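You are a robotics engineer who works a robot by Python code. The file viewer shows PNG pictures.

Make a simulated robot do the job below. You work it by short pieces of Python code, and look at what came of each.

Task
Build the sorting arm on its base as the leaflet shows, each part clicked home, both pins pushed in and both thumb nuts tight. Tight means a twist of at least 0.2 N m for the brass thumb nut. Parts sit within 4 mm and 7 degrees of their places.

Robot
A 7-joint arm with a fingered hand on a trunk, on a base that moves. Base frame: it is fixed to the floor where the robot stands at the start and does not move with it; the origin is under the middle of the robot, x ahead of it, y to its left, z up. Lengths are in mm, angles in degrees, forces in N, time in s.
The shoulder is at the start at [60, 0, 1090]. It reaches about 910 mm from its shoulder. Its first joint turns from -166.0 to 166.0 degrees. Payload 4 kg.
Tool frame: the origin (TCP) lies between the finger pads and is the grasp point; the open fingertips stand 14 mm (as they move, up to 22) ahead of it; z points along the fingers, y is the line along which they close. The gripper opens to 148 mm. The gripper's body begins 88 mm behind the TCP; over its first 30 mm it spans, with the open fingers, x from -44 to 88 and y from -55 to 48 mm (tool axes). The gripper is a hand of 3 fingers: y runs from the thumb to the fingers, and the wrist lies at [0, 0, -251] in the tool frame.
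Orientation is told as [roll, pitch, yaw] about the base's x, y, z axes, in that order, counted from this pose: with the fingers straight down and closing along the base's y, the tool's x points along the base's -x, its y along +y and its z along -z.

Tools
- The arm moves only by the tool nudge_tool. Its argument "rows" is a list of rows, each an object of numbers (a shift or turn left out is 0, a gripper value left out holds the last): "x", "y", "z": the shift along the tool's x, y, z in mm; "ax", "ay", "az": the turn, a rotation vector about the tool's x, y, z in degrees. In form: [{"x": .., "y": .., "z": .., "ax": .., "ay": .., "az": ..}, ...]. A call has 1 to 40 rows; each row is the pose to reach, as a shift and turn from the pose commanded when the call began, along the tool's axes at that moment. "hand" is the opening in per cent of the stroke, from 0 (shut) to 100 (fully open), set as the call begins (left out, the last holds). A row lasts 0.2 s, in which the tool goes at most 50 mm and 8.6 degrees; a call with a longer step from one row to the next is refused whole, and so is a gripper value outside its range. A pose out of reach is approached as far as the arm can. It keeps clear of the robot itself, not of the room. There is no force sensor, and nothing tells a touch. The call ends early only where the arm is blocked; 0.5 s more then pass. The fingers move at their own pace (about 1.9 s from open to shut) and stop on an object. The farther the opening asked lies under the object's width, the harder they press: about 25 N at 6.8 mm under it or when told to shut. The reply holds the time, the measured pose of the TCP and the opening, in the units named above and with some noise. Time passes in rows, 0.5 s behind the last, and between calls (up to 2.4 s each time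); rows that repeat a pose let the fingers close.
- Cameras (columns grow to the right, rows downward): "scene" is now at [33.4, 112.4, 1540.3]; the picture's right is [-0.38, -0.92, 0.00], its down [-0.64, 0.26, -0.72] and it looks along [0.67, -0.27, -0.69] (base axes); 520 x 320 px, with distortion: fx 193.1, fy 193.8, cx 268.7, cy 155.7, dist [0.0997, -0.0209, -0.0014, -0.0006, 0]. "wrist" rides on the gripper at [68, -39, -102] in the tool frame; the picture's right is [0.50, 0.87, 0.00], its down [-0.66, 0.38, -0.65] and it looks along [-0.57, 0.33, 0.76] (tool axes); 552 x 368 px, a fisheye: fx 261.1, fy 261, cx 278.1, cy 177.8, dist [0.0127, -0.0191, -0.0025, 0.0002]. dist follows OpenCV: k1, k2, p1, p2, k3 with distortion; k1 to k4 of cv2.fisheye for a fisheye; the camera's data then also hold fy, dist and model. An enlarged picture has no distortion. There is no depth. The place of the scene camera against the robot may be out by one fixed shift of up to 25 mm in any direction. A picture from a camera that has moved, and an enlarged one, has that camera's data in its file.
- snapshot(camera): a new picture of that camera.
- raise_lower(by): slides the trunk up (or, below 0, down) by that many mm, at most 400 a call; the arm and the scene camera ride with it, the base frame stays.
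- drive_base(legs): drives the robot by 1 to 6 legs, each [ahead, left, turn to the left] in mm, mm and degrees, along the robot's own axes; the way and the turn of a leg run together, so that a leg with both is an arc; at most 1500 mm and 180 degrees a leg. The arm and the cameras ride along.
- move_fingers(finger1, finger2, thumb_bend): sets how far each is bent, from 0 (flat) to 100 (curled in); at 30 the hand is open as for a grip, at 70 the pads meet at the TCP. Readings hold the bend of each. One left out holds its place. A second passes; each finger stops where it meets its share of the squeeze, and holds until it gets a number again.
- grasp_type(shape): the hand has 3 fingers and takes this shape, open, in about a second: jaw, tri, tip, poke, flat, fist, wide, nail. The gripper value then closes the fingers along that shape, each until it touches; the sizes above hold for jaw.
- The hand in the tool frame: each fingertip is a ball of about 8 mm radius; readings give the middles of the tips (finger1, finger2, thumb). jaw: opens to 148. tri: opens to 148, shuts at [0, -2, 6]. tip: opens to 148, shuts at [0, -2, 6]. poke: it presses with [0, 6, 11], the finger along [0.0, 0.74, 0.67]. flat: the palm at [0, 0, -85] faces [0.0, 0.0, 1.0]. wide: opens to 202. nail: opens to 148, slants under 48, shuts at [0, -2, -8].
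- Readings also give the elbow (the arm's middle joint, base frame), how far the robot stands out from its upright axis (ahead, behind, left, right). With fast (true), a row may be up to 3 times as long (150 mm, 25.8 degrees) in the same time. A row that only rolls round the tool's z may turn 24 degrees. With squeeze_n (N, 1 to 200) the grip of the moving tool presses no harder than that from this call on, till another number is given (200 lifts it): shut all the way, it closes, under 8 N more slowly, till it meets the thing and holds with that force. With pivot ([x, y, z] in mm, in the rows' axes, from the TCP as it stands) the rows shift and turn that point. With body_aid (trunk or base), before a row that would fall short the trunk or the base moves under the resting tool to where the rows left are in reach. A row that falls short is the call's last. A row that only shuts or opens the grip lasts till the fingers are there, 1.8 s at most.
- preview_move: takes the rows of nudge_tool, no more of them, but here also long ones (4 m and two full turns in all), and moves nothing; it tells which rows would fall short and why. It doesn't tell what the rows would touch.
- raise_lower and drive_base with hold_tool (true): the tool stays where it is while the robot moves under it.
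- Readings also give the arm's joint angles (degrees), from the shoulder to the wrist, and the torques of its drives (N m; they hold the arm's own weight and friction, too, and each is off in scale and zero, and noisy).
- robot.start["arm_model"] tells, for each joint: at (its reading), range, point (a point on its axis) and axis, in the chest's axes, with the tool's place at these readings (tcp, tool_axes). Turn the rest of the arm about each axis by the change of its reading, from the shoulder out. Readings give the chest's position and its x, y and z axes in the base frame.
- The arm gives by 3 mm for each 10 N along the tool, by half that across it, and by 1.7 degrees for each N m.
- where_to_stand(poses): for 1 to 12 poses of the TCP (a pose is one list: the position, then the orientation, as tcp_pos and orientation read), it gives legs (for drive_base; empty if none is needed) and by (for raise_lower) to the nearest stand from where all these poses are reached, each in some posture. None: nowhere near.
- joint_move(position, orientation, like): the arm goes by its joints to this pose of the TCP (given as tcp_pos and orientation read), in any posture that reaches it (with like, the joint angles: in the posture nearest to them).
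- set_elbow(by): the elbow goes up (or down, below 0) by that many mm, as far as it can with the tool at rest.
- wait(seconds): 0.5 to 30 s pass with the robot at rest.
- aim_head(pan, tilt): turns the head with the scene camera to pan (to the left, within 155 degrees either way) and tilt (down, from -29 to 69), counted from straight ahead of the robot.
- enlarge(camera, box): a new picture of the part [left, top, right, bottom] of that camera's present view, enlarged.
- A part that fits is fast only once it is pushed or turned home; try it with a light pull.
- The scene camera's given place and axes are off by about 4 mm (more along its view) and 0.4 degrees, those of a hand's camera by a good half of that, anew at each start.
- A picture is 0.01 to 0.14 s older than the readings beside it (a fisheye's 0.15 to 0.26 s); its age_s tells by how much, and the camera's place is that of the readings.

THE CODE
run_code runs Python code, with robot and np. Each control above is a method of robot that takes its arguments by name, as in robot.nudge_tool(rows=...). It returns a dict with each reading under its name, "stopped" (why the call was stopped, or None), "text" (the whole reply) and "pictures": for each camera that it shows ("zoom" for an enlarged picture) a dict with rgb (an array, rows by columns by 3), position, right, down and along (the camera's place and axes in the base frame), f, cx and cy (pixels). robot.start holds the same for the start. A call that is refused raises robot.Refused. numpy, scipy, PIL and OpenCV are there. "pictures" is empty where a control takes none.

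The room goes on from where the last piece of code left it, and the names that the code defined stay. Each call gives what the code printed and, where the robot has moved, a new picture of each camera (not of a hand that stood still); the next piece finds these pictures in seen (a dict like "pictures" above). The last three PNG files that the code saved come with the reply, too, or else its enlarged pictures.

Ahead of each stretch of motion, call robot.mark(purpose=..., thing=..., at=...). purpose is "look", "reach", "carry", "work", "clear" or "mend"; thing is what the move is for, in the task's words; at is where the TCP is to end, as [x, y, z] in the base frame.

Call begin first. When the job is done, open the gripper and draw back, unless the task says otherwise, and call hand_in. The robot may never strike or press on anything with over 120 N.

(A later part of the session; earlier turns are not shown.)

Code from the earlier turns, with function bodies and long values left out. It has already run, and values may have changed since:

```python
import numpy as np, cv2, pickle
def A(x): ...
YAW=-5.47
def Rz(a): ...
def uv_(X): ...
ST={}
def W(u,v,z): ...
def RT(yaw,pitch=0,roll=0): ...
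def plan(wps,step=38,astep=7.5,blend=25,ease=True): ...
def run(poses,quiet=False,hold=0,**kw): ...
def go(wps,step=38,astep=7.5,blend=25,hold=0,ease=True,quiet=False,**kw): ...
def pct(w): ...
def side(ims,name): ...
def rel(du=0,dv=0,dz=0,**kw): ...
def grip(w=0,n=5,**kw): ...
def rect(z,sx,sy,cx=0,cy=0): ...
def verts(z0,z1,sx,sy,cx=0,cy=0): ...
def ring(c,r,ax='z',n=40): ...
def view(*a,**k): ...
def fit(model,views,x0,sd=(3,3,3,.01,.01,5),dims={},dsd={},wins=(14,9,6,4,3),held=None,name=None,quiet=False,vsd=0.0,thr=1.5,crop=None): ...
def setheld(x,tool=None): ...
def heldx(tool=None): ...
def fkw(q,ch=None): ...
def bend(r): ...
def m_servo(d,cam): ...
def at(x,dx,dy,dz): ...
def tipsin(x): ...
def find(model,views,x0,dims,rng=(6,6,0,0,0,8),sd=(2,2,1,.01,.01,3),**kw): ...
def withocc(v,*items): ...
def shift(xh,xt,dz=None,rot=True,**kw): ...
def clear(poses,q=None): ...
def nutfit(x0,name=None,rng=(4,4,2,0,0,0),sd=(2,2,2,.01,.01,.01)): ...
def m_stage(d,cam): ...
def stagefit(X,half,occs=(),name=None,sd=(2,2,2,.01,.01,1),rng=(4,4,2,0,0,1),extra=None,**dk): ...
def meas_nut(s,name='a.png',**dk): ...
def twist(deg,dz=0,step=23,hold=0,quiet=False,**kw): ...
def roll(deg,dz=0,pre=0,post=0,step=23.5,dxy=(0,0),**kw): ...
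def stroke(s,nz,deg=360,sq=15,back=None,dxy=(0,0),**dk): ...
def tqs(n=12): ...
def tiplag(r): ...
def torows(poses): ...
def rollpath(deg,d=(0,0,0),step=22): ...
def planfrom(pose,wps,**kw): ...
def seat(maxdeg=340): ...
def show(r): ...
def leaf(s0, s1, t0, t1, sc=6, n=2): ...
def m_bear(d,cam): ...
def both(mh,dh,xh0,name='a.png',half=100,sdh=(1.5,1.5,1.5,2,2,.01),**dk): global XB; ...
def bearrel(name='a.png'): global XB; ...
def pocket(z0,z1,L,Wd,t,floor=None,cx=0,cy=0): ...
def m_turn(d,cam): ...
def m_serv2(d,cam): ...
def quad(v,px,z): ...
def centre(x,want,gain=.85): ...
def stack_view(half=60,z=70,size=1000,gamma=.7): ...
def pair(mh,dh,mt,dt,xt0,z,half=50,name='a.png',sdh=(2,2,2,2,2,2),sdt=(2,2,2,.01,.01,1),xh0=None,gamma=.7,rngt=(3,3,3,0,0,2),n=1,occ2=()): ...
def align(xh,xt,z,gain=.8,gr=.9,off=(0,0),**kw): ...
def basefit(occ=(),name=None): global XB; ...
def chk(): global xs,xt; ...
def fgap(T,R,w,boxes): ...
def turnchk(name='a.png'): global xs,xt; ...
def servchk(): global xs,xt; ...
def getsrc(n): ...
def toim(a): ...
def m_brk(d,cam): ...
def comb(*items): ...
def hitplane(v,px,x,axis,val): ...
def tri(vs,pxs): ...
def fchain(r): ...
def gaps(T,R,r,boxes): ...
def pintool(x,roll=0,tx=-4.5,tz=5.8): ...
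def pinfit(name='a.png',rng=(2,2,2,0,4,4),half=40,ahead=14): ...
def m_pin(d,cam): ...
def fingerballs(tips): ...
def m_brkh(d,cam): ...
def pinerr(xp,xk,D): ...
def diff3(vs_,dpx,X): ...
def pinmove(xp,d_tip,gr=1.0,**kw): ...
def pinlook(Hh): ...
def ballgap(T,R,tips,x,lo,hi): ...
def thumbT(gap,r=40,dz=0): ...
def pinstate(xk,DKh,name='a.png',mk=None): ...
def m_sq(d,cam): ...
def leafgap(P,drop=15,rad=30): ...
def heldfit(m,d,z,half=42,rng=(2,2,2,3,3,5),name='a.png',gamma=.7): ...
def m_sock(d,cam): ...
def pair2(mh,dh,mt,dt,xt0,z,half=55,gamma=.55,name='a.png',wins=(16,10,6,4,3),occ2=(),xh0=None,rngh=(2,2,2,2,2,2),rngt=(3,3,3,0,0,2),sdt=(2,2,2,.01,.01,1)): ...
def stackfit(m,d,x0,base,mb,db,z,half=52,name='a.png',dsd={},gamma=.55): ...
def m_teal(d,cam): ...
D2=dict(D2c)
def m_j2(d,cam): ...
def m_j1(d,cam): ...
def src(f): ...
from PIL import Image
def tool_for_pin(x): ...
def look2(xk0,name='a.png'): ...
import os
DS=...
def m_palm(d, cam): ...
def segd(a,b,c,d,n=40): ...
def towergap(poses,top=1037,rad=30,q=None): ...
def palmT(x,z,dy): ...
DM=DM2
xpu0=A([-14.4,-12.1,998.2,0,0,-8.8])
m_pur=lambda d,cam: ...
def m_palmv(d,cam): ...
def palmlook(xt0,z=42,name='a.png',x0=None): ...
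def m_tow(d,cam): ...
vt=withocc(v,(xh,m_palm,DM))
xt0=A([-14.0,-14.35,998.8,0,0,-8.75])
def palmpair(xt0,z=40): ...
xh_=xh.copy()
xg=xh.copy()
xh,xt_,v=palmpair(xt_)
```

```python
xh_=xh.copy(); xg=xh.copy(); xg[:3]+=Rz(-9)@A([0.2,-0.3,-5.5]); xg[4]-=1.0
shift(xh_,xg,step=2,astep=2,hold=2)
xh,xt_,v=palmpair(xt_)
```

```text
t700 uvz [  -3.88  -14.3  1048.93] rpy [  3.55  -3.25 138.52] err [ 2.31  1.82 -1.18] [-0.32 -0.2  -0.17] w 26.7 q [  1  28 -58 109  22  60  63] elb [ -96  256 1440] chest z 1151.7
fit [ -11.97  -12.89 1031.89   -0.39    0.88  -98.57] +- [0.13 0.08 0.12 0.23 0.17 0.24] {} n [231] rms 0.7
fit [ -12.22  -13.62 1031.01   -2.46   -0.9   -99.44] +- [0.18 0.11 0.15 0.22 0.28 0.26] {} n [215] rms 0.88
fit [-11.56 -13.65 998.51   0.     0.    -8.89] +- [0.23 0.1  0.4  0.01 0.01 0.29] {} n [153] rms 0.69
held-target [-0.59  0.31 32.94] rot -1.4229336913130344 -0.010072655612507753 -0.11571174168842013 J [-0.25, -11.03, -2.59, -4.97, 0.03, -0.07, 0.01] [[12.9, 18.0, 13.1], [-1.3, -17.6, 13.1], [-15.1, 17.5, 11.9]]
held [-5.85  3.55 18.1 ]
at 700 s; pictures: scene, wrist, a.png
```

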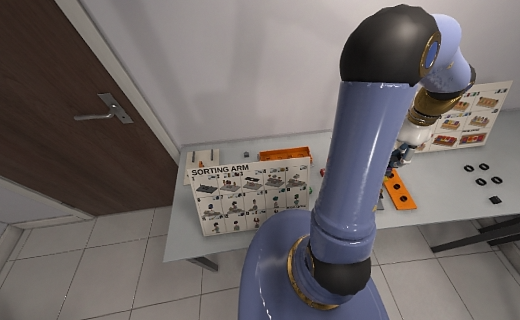

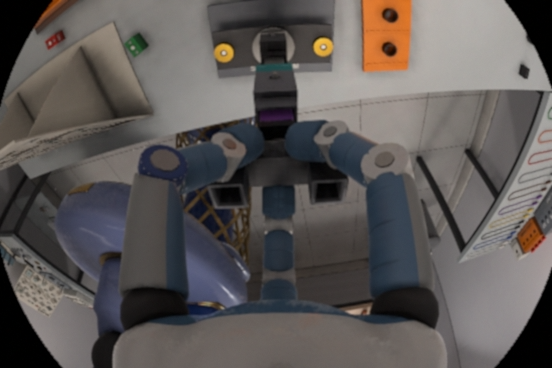

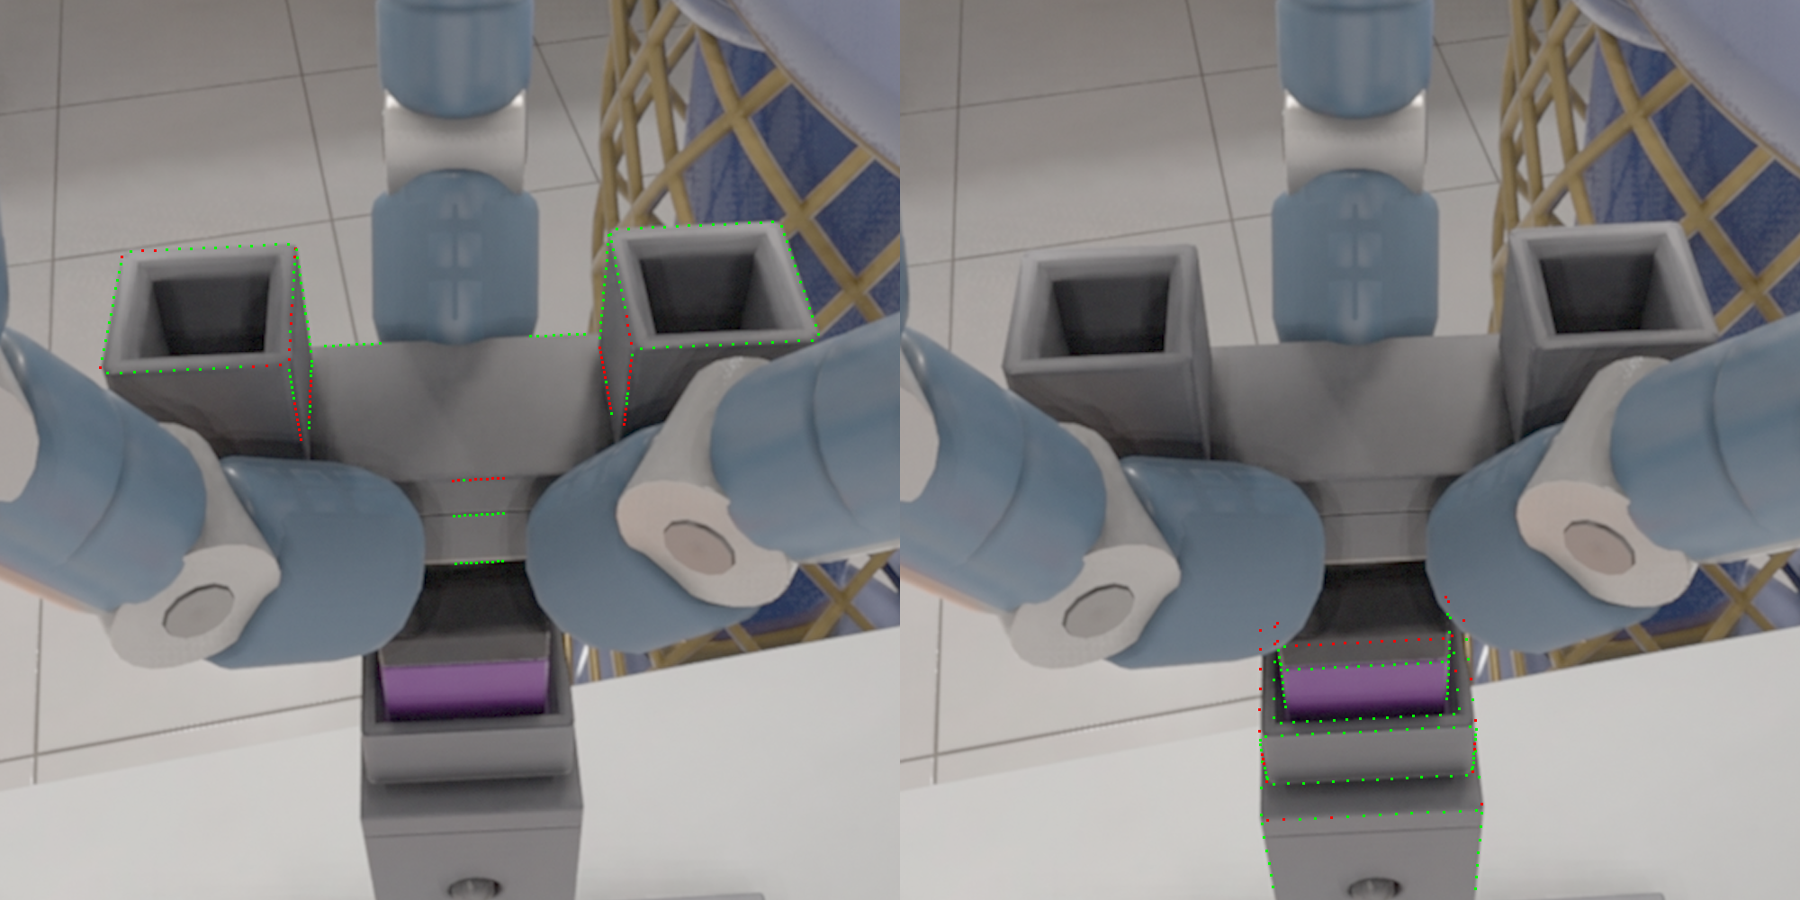

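```python
robot.mark(purpose='work',thing='palm',at=(ST['T']-A([0,0,4])).tolist())
rel(dz=-6,step=2.5,hold=1); print(ST['r']['joint torques'])
rel(dz=-4,step=2,hold=2); print(ST['r']['joint torques'])
xh,xt_,v=palmpair(xt_)
```

```text
t701 uvz [  -3.62  -14.49 1043.58] rpy [  3.5   -3.32 138.62] err [ 2.58  1.64 -0.53] [-0.24 -0.18 -0.07] w 24.1 q [  1  28 -58 109  22  59  63] elb [ -95  257 1438] chest z 1151.8
[-0.31, -10.06, -2.35, -4.34, 0.1, -0.06, 0.02]
t702 uvz [  -5.78  -15.35 1040.78] rpy [  3.6   -3.34 138.6 ] err [0.42 0.77 0.67] [-0.3  -0.1  -0.09] w 25.1 q [  2  28 -57 110  23  59  63] elb [ -93  254 1438] chest z 1151.7
[-0.48, -11.03, -2.6, -4.55, 0.05, -0.11, 0.05]
fit [ -14.67  -15.14 1026.15   -0.49   -3.03 -100.73] +- [0.18 0.09 0.16 0.28 0.26 0.35] {} n [187] rms 0.78
fit [ -15.42  -14.4  1025.34    0.75   -0.69  -99.78] +- [0.16 0.1  0.14 0.24 0.23 0.28] {} n [242] rms 0.75
fit [-12.44 -14.41 998.96   0.     0.    -8.66] +- [0.24 0.11 0.41 0.01 0.01 0.31] {} n [146] rms 0.75
held-target [-2.52 -0.75 26.78] rot 0.13275840377227868 -1.8562827968956201 -1.5939748131349507 J [-0.48, -11.03, -2.6, -4.55, 0.05, -0.11, 0.05] [[14.1, 19.6, 8.1], [-1.2, -15.7, 10.6], [-17.7, 18.3, 7.2]]
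held [-6.45  4.72 15.76]
at 703 s; pictures: scene, wrist, a.png
```

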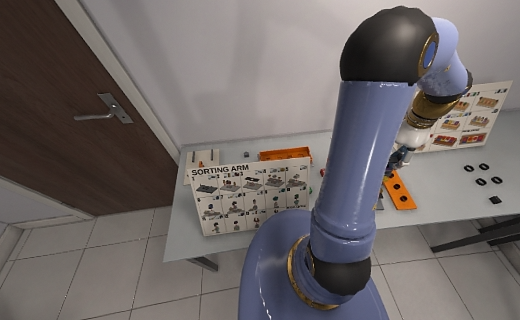

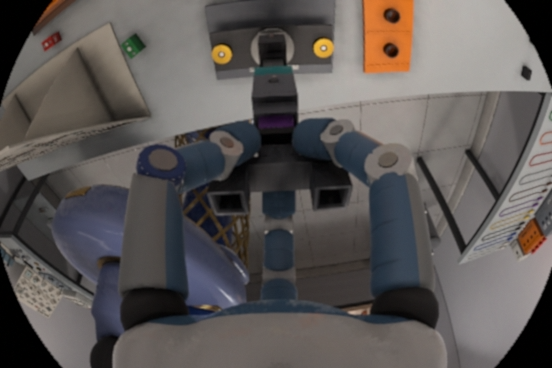

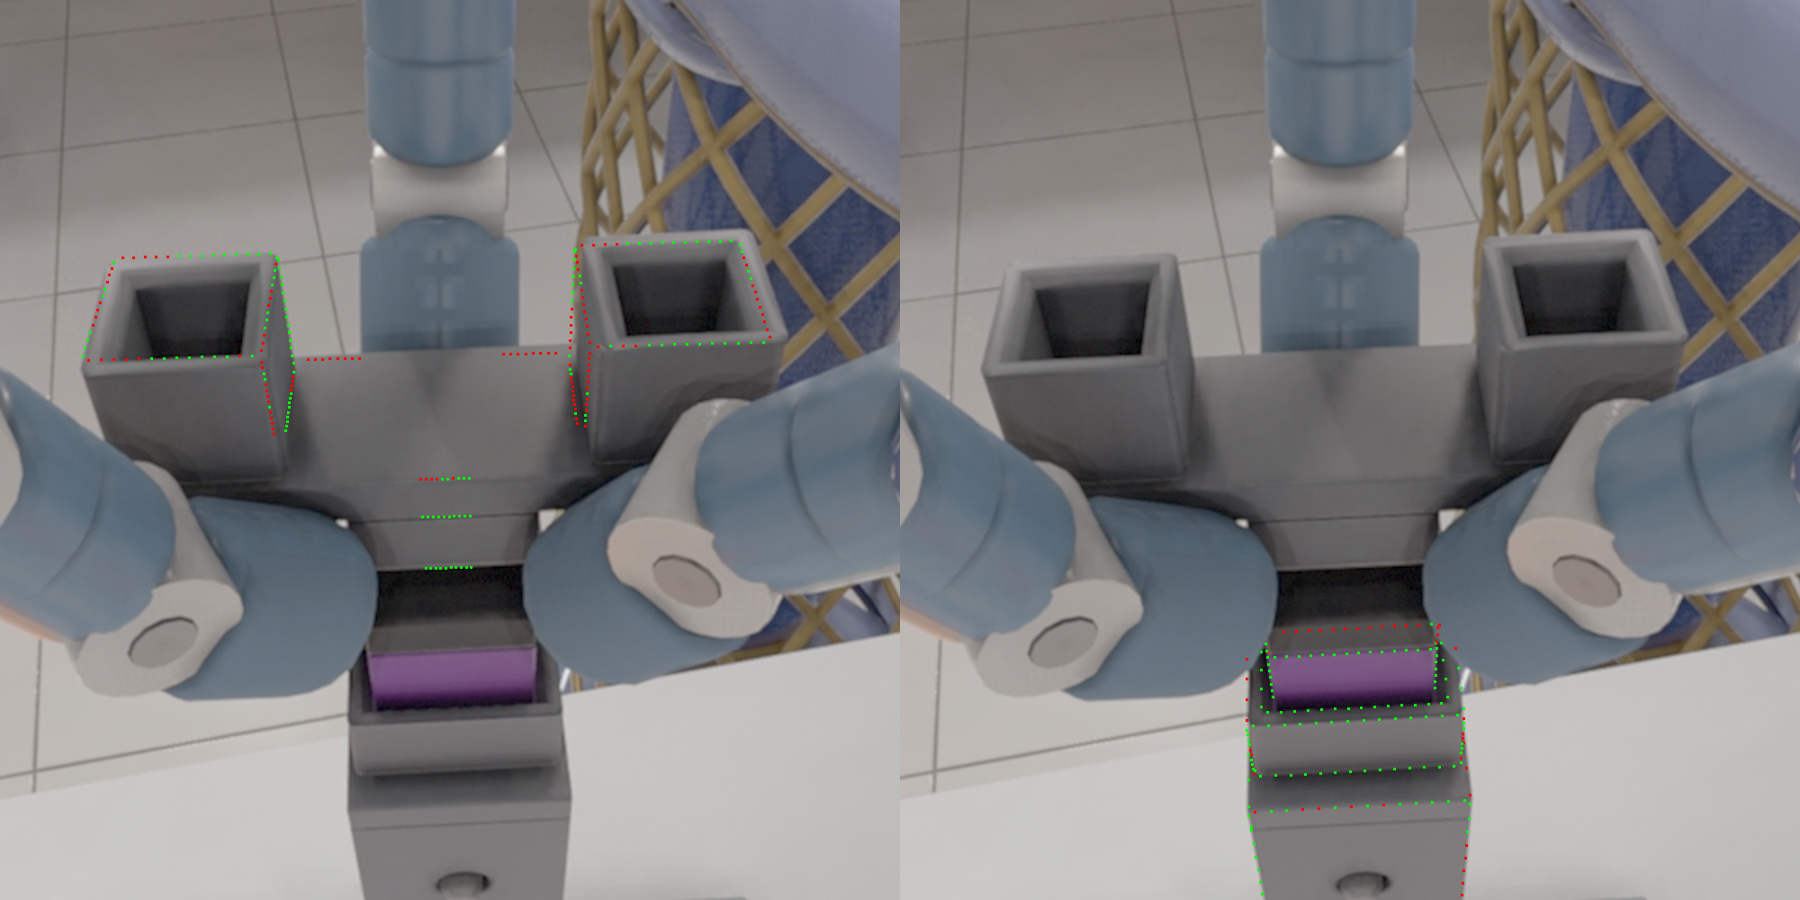

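```python
xpl=A([-13.6,-14.0,1027.6,0,0,-98.8])
Tpr=W(*at(xpl,0,31,14.7+15.4+4)[:3]); Rpr=RT(141.2)
robot.mark(purpose='work',thing='palm',at=(Tpr-A([0,0,4])).tolist())
off=A([-1.5,-1.0,0.6])
P=[(ST['cT'],ST['cR'])]*3+plan([(ST['cT']+A([0,0,20]),ST['cR']),(Tpr+off,Rpr)],step=10,blend=5)
run(P,hold=2,hand=pct(46),squeeze_n=60)
v=view(W(*at(xpl,0,0,10)[:3]),55,size=1000,gamma=.5,n=2)
xh,_=find(m_palm,[v],xpl,DM,rng=(3,3,3,2,2,2),sd=(3,3,3,1,1,2),name='a.png')
xt_,_=find(m_tow,[withocc(v,(xh,m_palm,DM))],xt_,{},rng=(4,3,3,0,0,2),sd=(2,2,1.5,.01,.01,1),name='b.png')
print(Rz(-xt_[5])@(xh[:3]-xt_[:3]),tipsin(xh),ST['r']['joint torques'])
```

```text
t706 uvz [  16.87  -18.85 1062.82] rpy [ -0.06   0.21 141.06] err [1.24 1.03 0.52] [-0.09 -0.2  -0.14] w 47.3 q [  3  26 -56 107  25  60  60] elb [-106  253 1448] chest z 1151.7
fit [ -14.02  -14.59 1028.32    0.04   -0.54 -100.04] +- [0.12 0.06 0.12 0.16 0.21 0.16] {} n [384] rms 0.83
fit [ -12.22  -14.7  1000.62    0.      0.     -8.53] +- [0.25 0.09 0.42 0.01 0.01 0.26] {} n [168] rms 0.63
[-1.8  -0.16 27.69] [[ 25.49  48.44  27.8 ]
 [ -0.96   0.1   27.88]
 [-28.74  46.62  27.84]] [-0.2, -11.06, -2.32, -4.95, 0.07, -0.12, 0.01]
at 706 s; pictures: scene, wrist, a.png, b.png
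```

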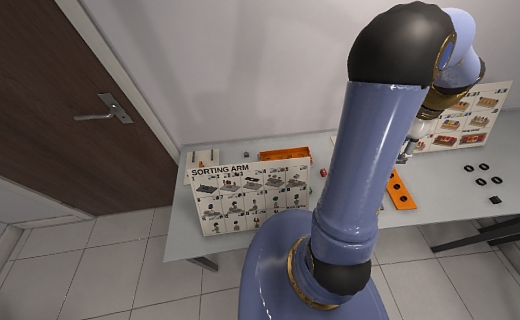

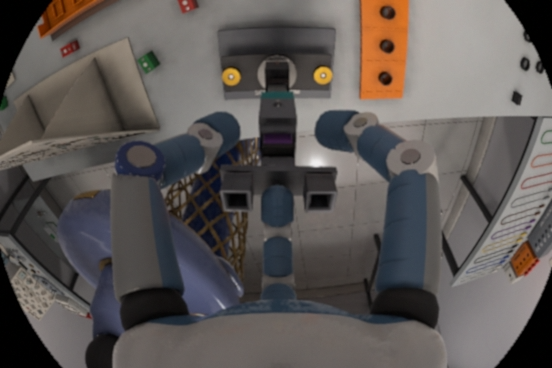

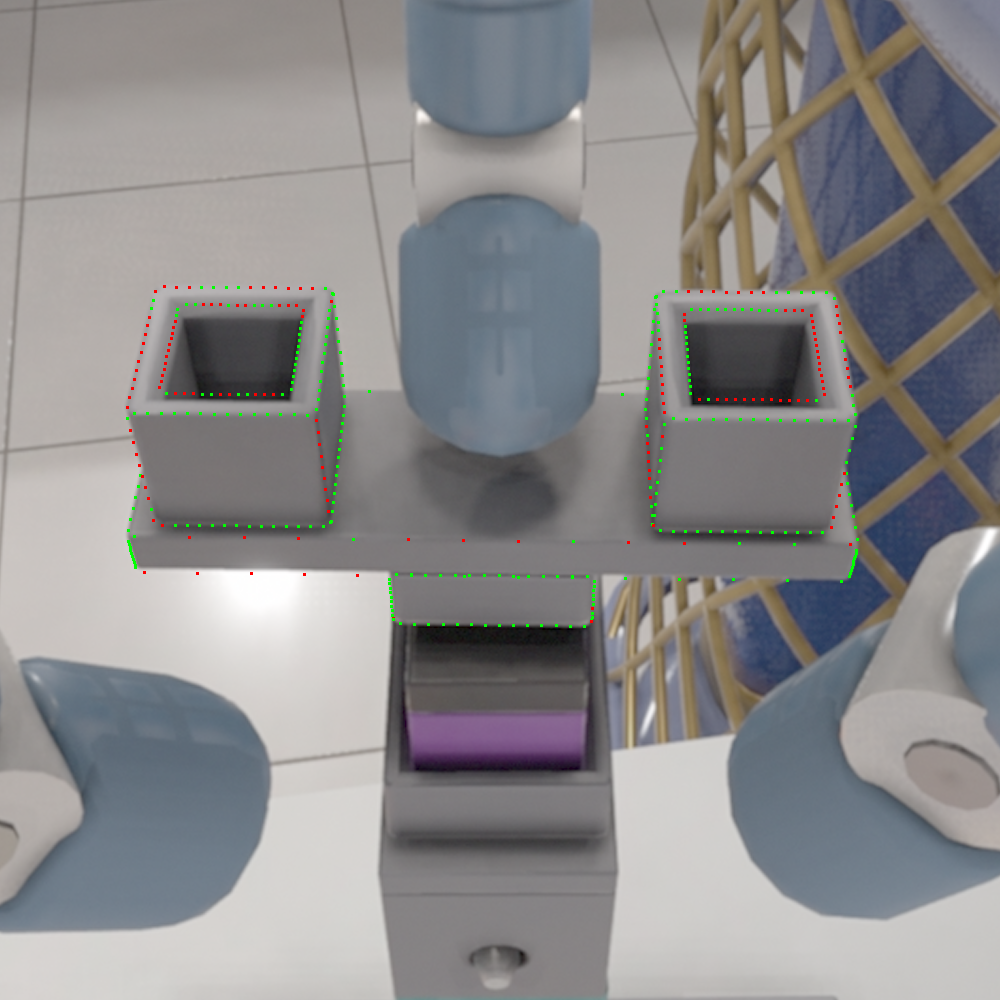

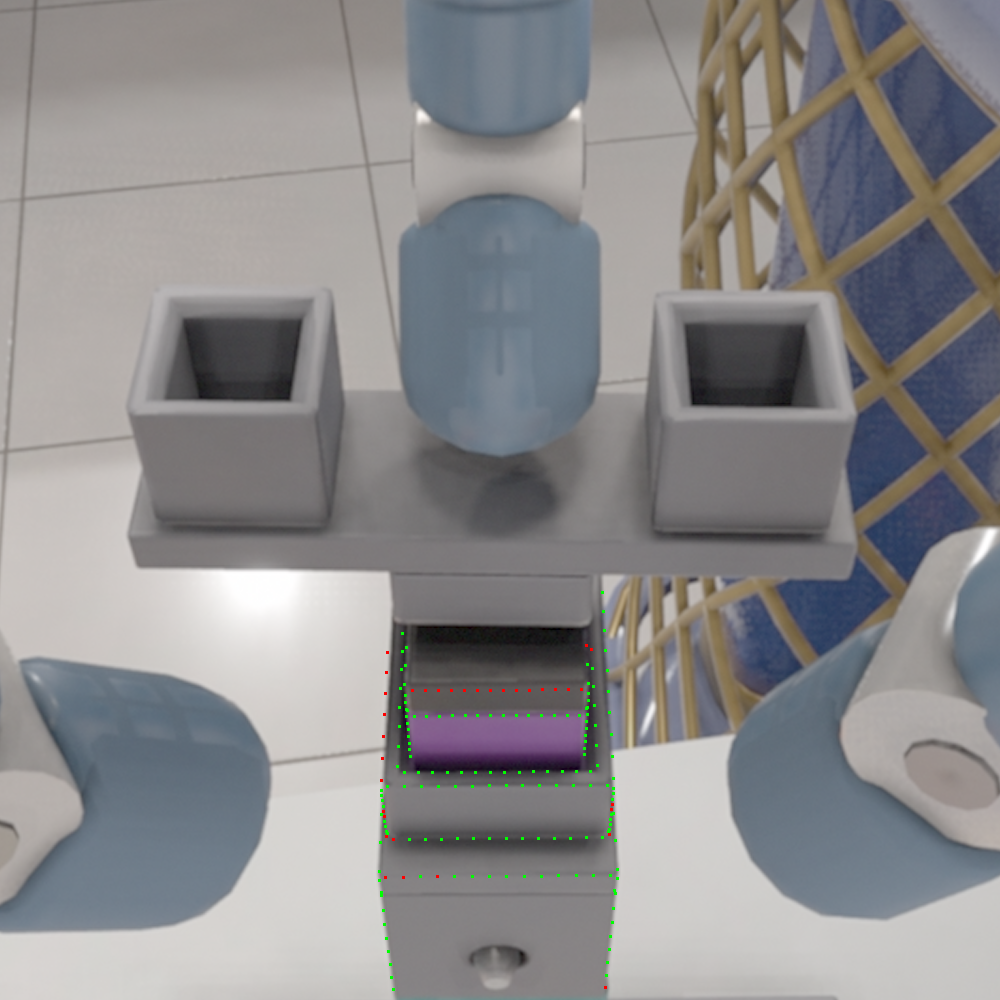

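```python
def force(tq0):
    q=A(ST['r']['joint angles']); J=[]
    for i in range(7):
        d=np.zeros(7); d[i]=0.05
        J.append((fkw(q+d)[0]-fkw(q-d)[0])/1000/np.radians(0.1))
    J=A(J); dt=A(ST['r']['joint torques'])-A(tq0)
    w=A([1,1,1,1,3,3,3.])
    F=np.linalg.lstsq(J*w[:,None],dt*w,rcond=None)[0]
    F=Rz(-YAW)@F; print('force by hand (u,v,z)',F.round(1)); return F
tq0=ST['r']['joint torques']
rel(dz=-9,step=2.5,hold=2); force(tq0); print(ST['r']['fingertips'])
v=view(W(*at(xpl,0,0,10)[:3]),55,size=1000,gamma=.5,n=2)
xh2,_=find(m_palm,[v],xh,DM,rng=(3,3,3,2,2,2),sd=(3,3,3,1,1,2),name='a.png')
xt2,_=find(m_tow,[withocc(v,(xh2,m_palm,DM))],xt_,{},rng=(4,3,3,0,0,2),sd=(2,2,1.5,.01,.01,1))
print(Rz(-xt2[5])@(xh2[:3]-xt2[:3]),tipsin(xh2))
```

```text
t707 uvz [  15.79  -18.72 1056.03] rpy [  0.16  -0.1  141.04] err [0.16 1.17 2.73] [-0.06  0.18 -0.16] w 47.3 q [  3  27 -56 107  25  60  60] elb [-101  250 1440] chest z 1152.4
force by hand (u,v,z) [ 0.7 -0.3 -7.6]
[[27.8, 15.2, 6.4], [-25.6, 15.3, 4.8], [0.0, -31.4, 6.2]]
fit [ -13.2   -14.57 1026.78    0.35   -0.01 -100.08] +- [0.12 0.06 0.12 0.16 0.22 0.16] {} n [397] rms 0.86
fit [-11.64 -14.84 999.45   0.     0.    -8.5 ] +- [0.28 0.11 0.47 0.01 0.01 0.3 ] {} n [169] rms 0.82
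[-1.58  0.04 27.33] [[ 25.61  46.23  23.05]
 [ -0.1   -0.57  24.54]
 [-28.62  44.4   22.84]]
at 707 s; pictures: scene, wrist, a.png
```

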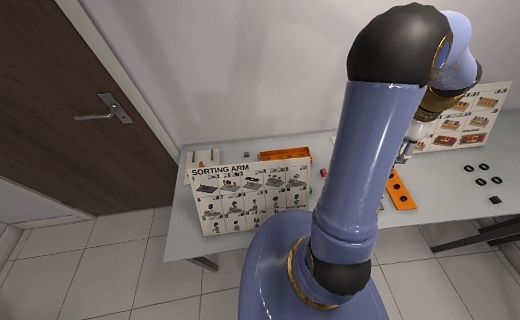

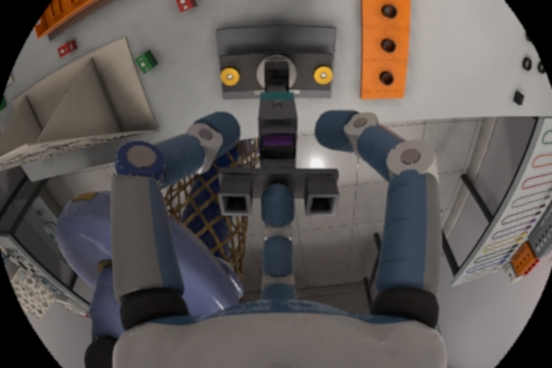

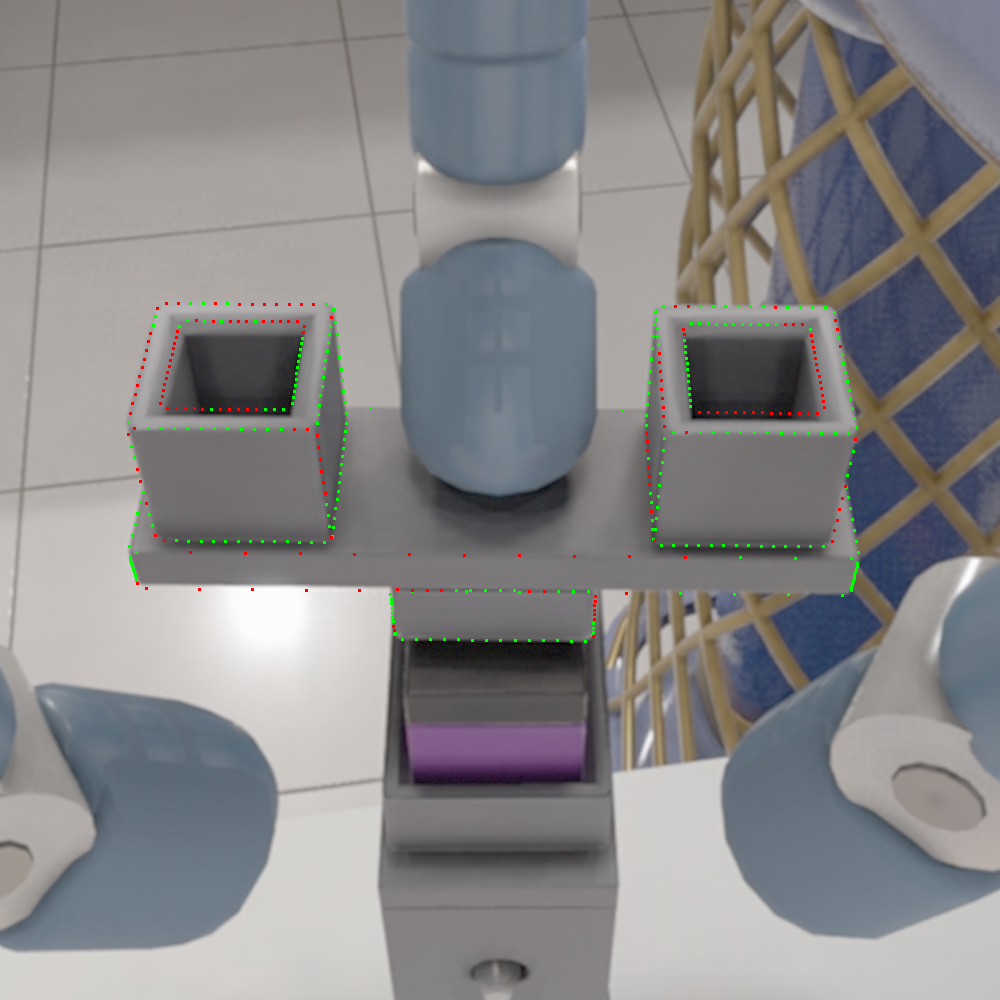

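```python
rel(dz=-4.5,step=2.5,hold=2); force(tq0); print(ST['r']['fingertips'])
v=view(W(*at(xpl,0,0,10)[:3]),55,size=1000,gamma=.5,n=2)
xh2,_=find(m_palm,[v],xh2,DM,rng=(3,3,3,2,2,2),sd=(3,3,3,1,1,2),name='a.png')
xt2,_=find(m_tow,[withocc(v,(xh2,m_palm,DM))],xt2,{},rng=(4,3,3,0,0,2),sd=(2,2,1.5,.01,.01,1))
print(Rz(-xt2[5])@(xh2[:3]-xt2[:3]),tipsin(xh2))
```

```text
t709 uvz [  16.38  -18.78 1055.97] rpy [  0.5   -0.44 140.96] err [0.75 1.11 7.17] [-0.12  0.66 -0.24] w 47.3 q [  3  27 -55 107  25  60  60] elb [-100  249 1441] chest z 1152.4
force by hand (u,v,z) [  1.5  -1.  -18.1]
[[27.8, 15.2, 6.4], [-25.6, 15.3, 4.8], [0.0, -31.4, 6.2]]
fit [ -11.56  -14.96 1026.12   -0.1    -1.58 -100.12] +- [0.18 0.07 0.13 0.16 0.29 0.17] {} n [287] rms 0.75
fit [-11.22 -14.81 999.33   0.     0.    -8.69] +- [0.28 0.11 0.46 0.01 0.01 0.29] {} n [170] rms 0.75
[-0.32 -0.19 26.79] [[ 25.55  45.72  22.2 ]
 [ -0.2   -0.98  25.42]
 [-28.68  43.92  22.08]]
at 709 s; pictures: scene, wrist, a.png
```

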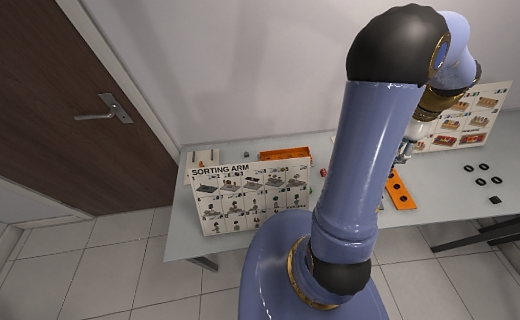

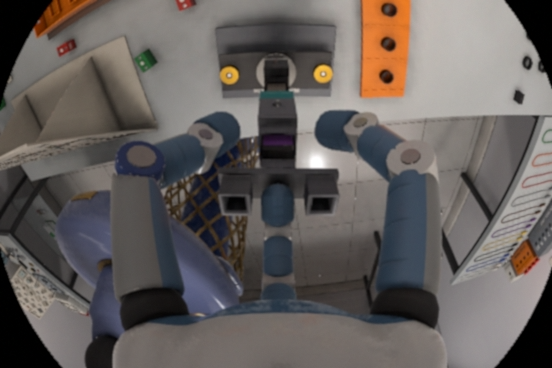

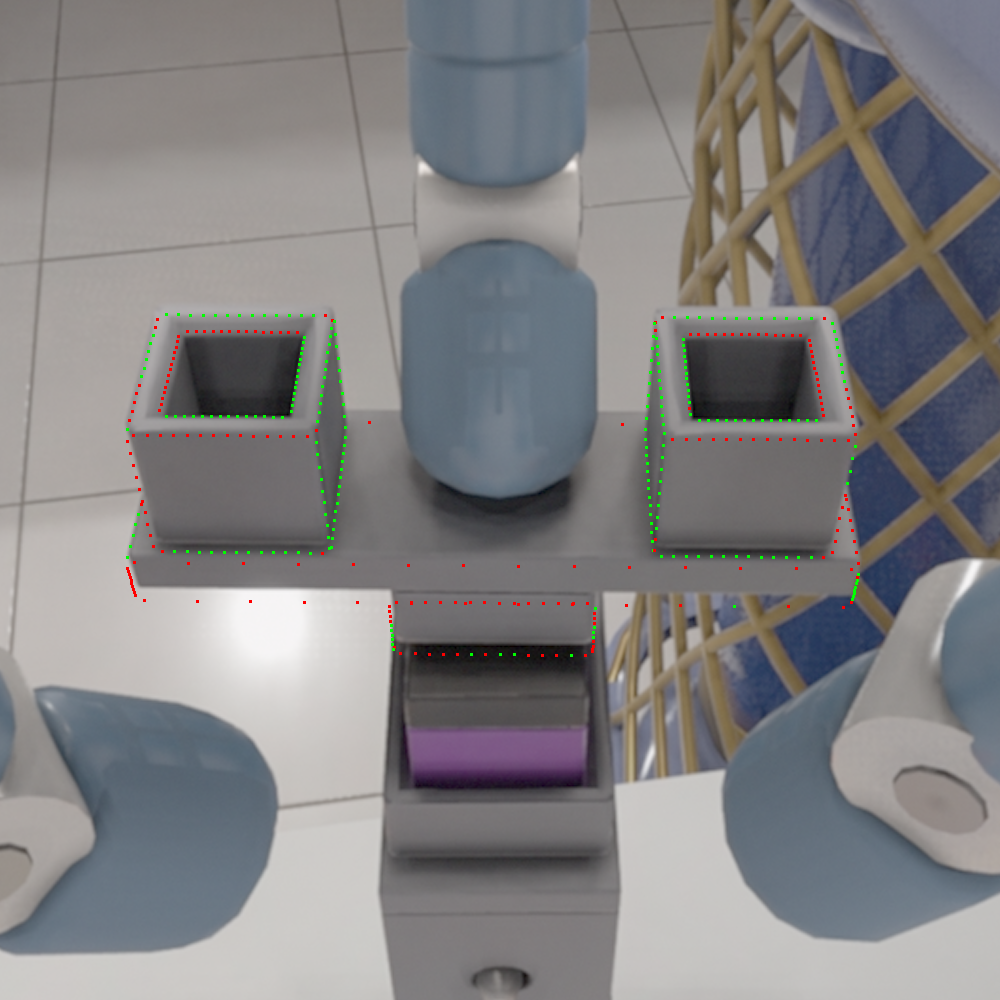

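```python
xpl=A([-13.6,-14.6,1027.7,0,0,-100.0])
Tq=W(*at(xpl,0,6.3,16.5)[:3]); off=A([-1.2,-1.0,0.5])
robot.mark(purpose='work',thing='palm',at=Tq.tolist())
rel(dz=14,step=7,hold=0)
go([(Tq+off+A([0,0,ST['cT'][2]-Tq[2]]),RT(140)),(Tq+off,RT(140))],step=10,blend=4,hold=1,hand=pct(52),squeeze_n=18)
v=view(W(*at(xpl,0,0,10)[:3]),55,size=1000,gamma=.5,n=2)
xh2,_=fit(m_palm,[v],xpl,sd=(3,3,3,.3,.3,1),dims=DM,wins=(24,16,9,6,4,3),name='a.png')
print(tipsin(xh2),Rz(-xh2[5])@(uv_(ST['T'])-xh2[:3]),ST['r']['joint torques'])
```

```text
t710 uvz [  17.2   -18.99 1061.51] rpy [ -0.03   0.23 141.  ] err [ 1.57  0.89 -1.29] [-0.11 -0.2  -0.2 ] w 47.1 q [  3  26 -56 107  25  60  60] elb [-103  250 1447] chest z 1152.3
t712 uvz [  -6.81  -16.54 1043.82] rpy [ -0.09   0.36 140.14] err [ 1.68  0.26 -0.88] [-0.16 -0.33  0.14] w 52.9 q [  4  25 -56 112  25  56  58] elb [-112  250 1447] chest z 1152.3
fit [ -13.62  -14.23 1027.1     0.21   -0.3  -100.04] +- [0.13 0.06 0.11 0.17 0.21 0.18] {} n [345] rms 0.89
[[ 30.54  24.64  10.01]
 [  1.48 -26.25  11.24]
 [-28.18  23.95  10.33]] [ 1.09  7.11 16.72] [-0.39, -10.36, -2.34, -5.11, 0.06, -0.06, 0.01]
at 712 s; pictures: scene, wrist, a.png
```

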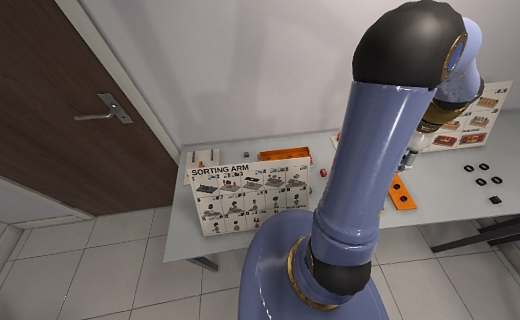

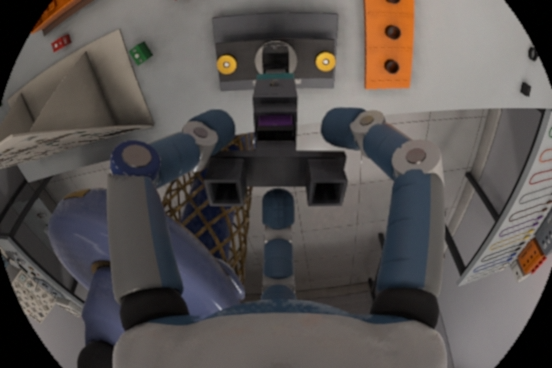

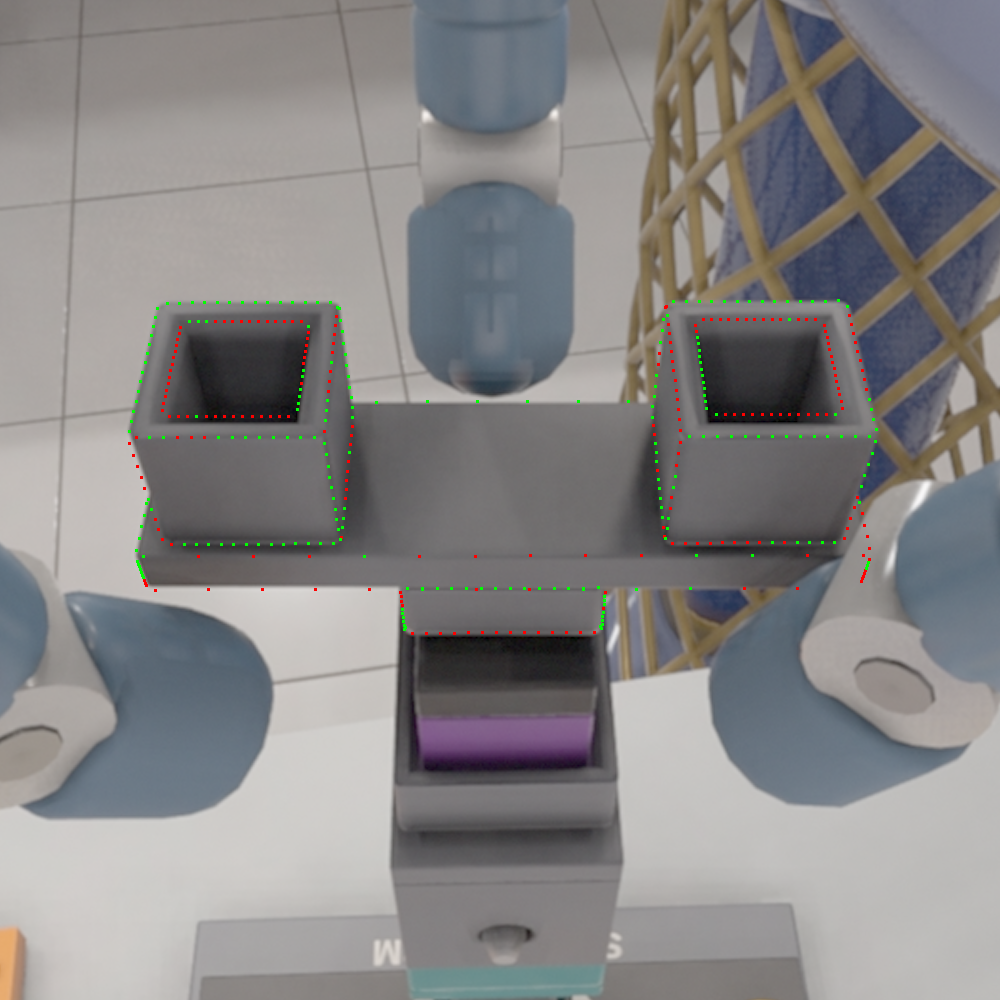

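```python
grip(26,4,squeeze_n=18)
tq0=ST['r']['joint torques']
va=view(W(*at(xpl,0,0,0)[:3]),40,size=900,gamma=.5,n=1)
rel(dz=4,step=2,hold=1); force(tq0); print(ST['r']['fingertips'])
vb=view(W(*at(xpl,0,0,0)[:3]),40,size=900,gamma=.5,n=1)
side([Image.fromarray(va['rgb']),Image.fromarray(vb['rgb'])],'a.png')
```

```text
t714 uvz [  -7.23  -15.69 1042.51] rpy [  0.07   0.29 140.  ] err [ 1.27  1.11 -2.19] [-0.24 -0.18 -0.  ] w 31.1 q [  4  25 -56 112  25  56  58] elb [-112  250 1447] chest z 1152.3
   tips [[12.8, 2.2, 0.2], [-20.5, 13.3, 5.0], [-0.1, -18.2, 2.9]] [71.0, 62.0, 62.0]
t715 uvz [  -5.62  -16.07 1045.62] rpy [ -0.05   0.46 140.04] err [ 2.87  0.73 -3.08] [-0.26 -0.39  0.04] w 28.9 q [  3  24 -56 112  25  56  58] elb [-117  250 1453] chest z 1152.0
force by hand (u,v,z) [-0.9  0.7  8.5]
[[11.6, 1.1, 0.1], [-21.1, 13.3, 6.6], [-0.8, -16.4, 4.3]]
at 715 s; pictures: scene, wrist, a.png
```

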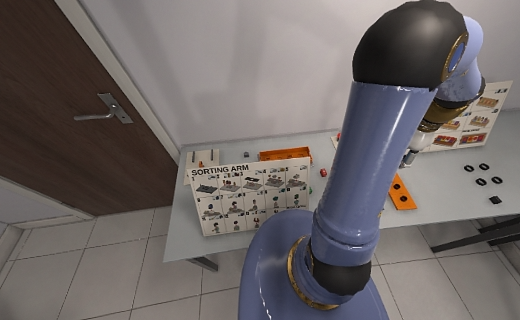

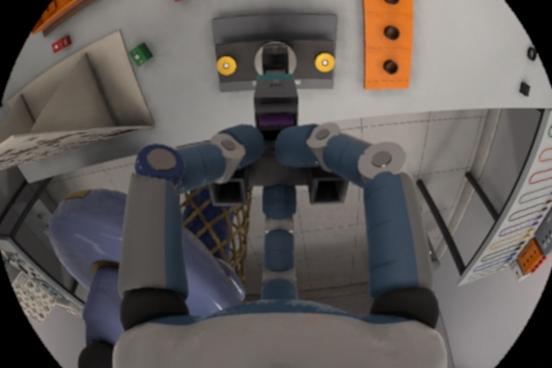

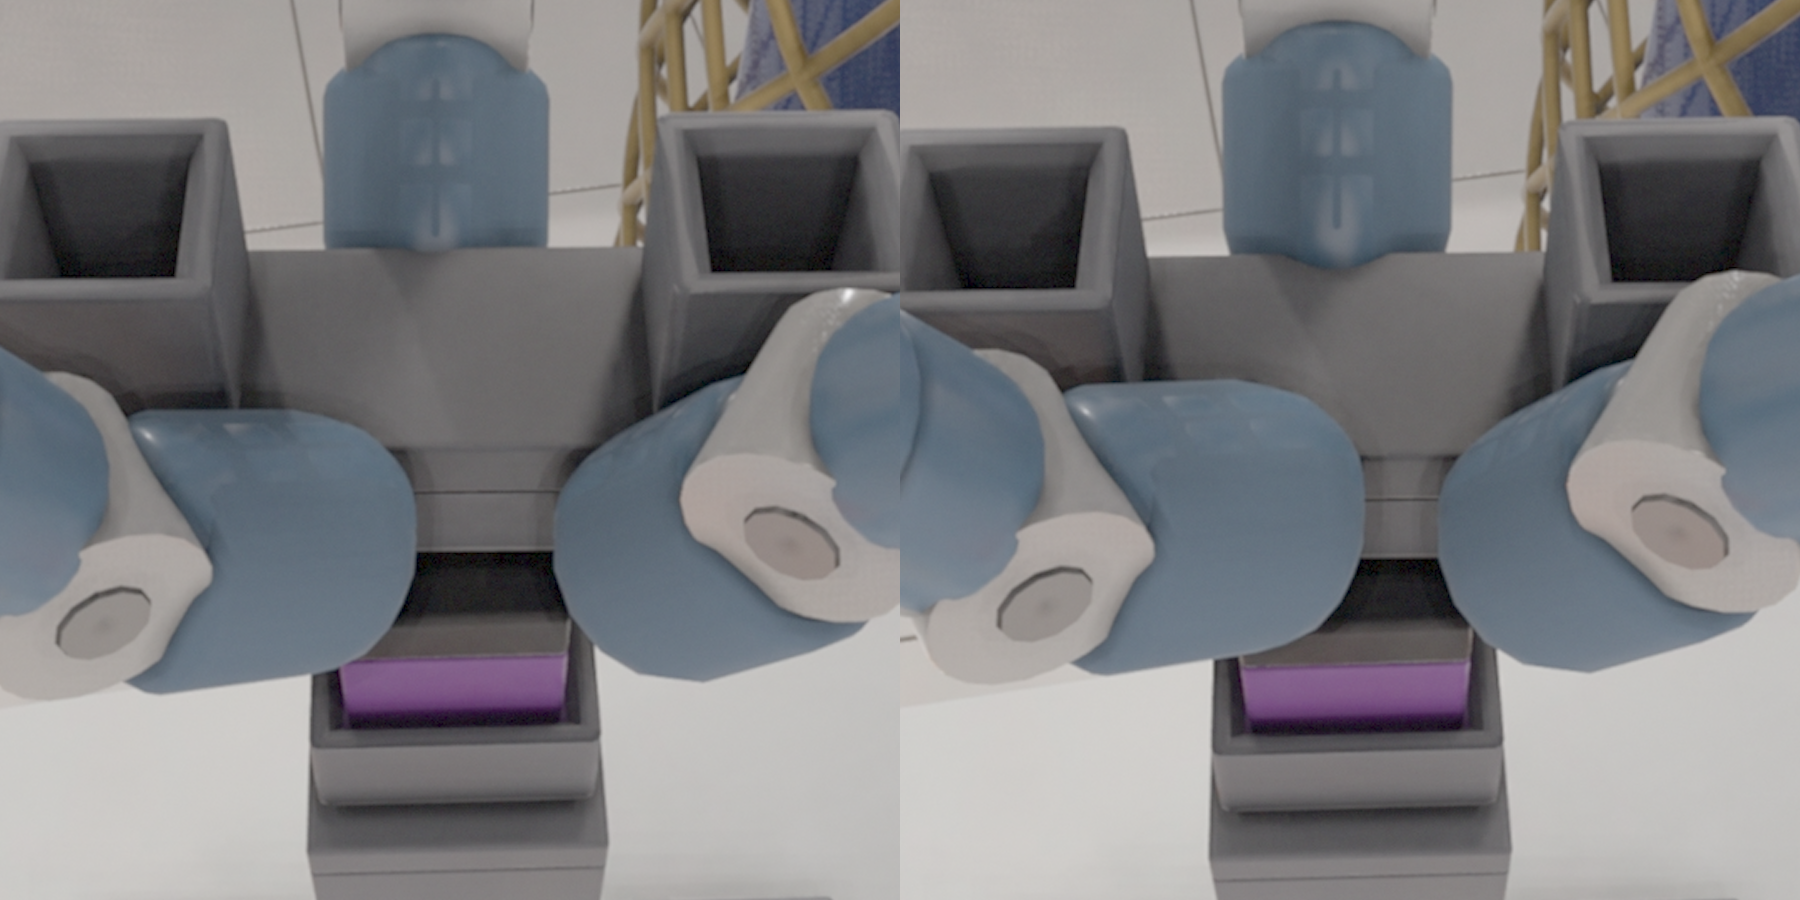

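```python
robot.mark(purpose='clear',thing='palm',at=(ST['T']+A([0,0,45])).tolist())
rel(dz=-3,step=3,hold=0)
grip(54,3,squeeze_n=30)
v=view(W(*at(xpl,0,0,10)[:3]),55,size=1000,gamma=.5,n=2)
xpl2,_=fit(m_palm,[v],xpl,sd=(3,3,3,.3,.3,1),dims=DM,wins=(24,16,9,6,4,3),name='b.png')
vf=view(W(202,672,785),50,cam='scene',size=1000,gamma=.6,n=5,name='a.png')
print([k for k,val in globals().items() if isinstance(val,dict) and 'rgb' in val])
```

```text
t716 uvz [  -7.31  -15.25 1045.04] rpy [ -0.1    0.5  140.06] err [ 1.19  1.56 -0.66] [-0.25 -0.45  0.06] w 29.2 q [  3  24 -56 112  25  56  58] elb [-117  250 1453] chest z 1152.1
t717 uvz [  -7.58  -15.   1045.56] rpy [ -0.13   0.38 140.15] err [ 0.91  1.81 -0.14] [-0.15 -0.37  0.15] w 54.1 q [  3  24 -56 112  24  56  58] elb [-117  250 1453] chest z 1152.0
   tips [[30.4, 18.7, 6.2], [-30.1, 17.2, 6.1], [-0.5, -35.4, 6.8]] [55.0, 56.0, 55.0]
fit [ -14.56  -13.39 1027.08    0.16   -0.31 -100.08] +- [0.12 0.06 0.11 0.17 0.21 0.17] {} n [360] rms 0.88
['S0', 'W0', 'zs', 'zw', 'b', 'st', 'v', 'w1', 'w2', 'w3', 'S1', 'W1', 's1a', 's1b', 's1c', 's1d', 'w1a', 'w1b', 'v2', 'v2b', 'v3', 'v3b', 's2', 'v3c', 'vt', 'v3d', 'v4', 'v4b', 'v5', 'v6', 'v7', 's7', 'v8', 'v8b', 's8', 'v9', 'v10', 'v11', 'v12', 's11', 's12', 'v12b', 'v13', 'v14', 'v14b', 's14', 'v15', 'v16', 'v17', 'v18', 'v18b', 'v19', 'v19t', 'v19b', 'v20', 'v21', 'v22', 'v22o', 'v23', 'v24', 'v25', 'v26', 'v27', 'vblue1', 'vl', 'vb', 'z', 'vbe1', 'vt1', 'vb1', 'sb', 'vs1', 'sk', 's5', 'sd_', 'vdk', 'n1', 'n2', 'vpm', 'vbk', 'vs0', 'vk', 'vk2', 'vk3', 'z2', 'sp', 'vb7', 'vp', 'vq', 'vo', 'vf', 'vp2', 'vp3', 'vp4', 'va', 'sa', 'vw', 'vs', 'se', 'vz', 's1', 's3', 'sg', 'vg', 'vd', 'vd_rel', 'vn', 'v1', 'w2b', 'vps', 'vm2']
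at 717 s; pictures: scene, wrist, b.png, a.png
```

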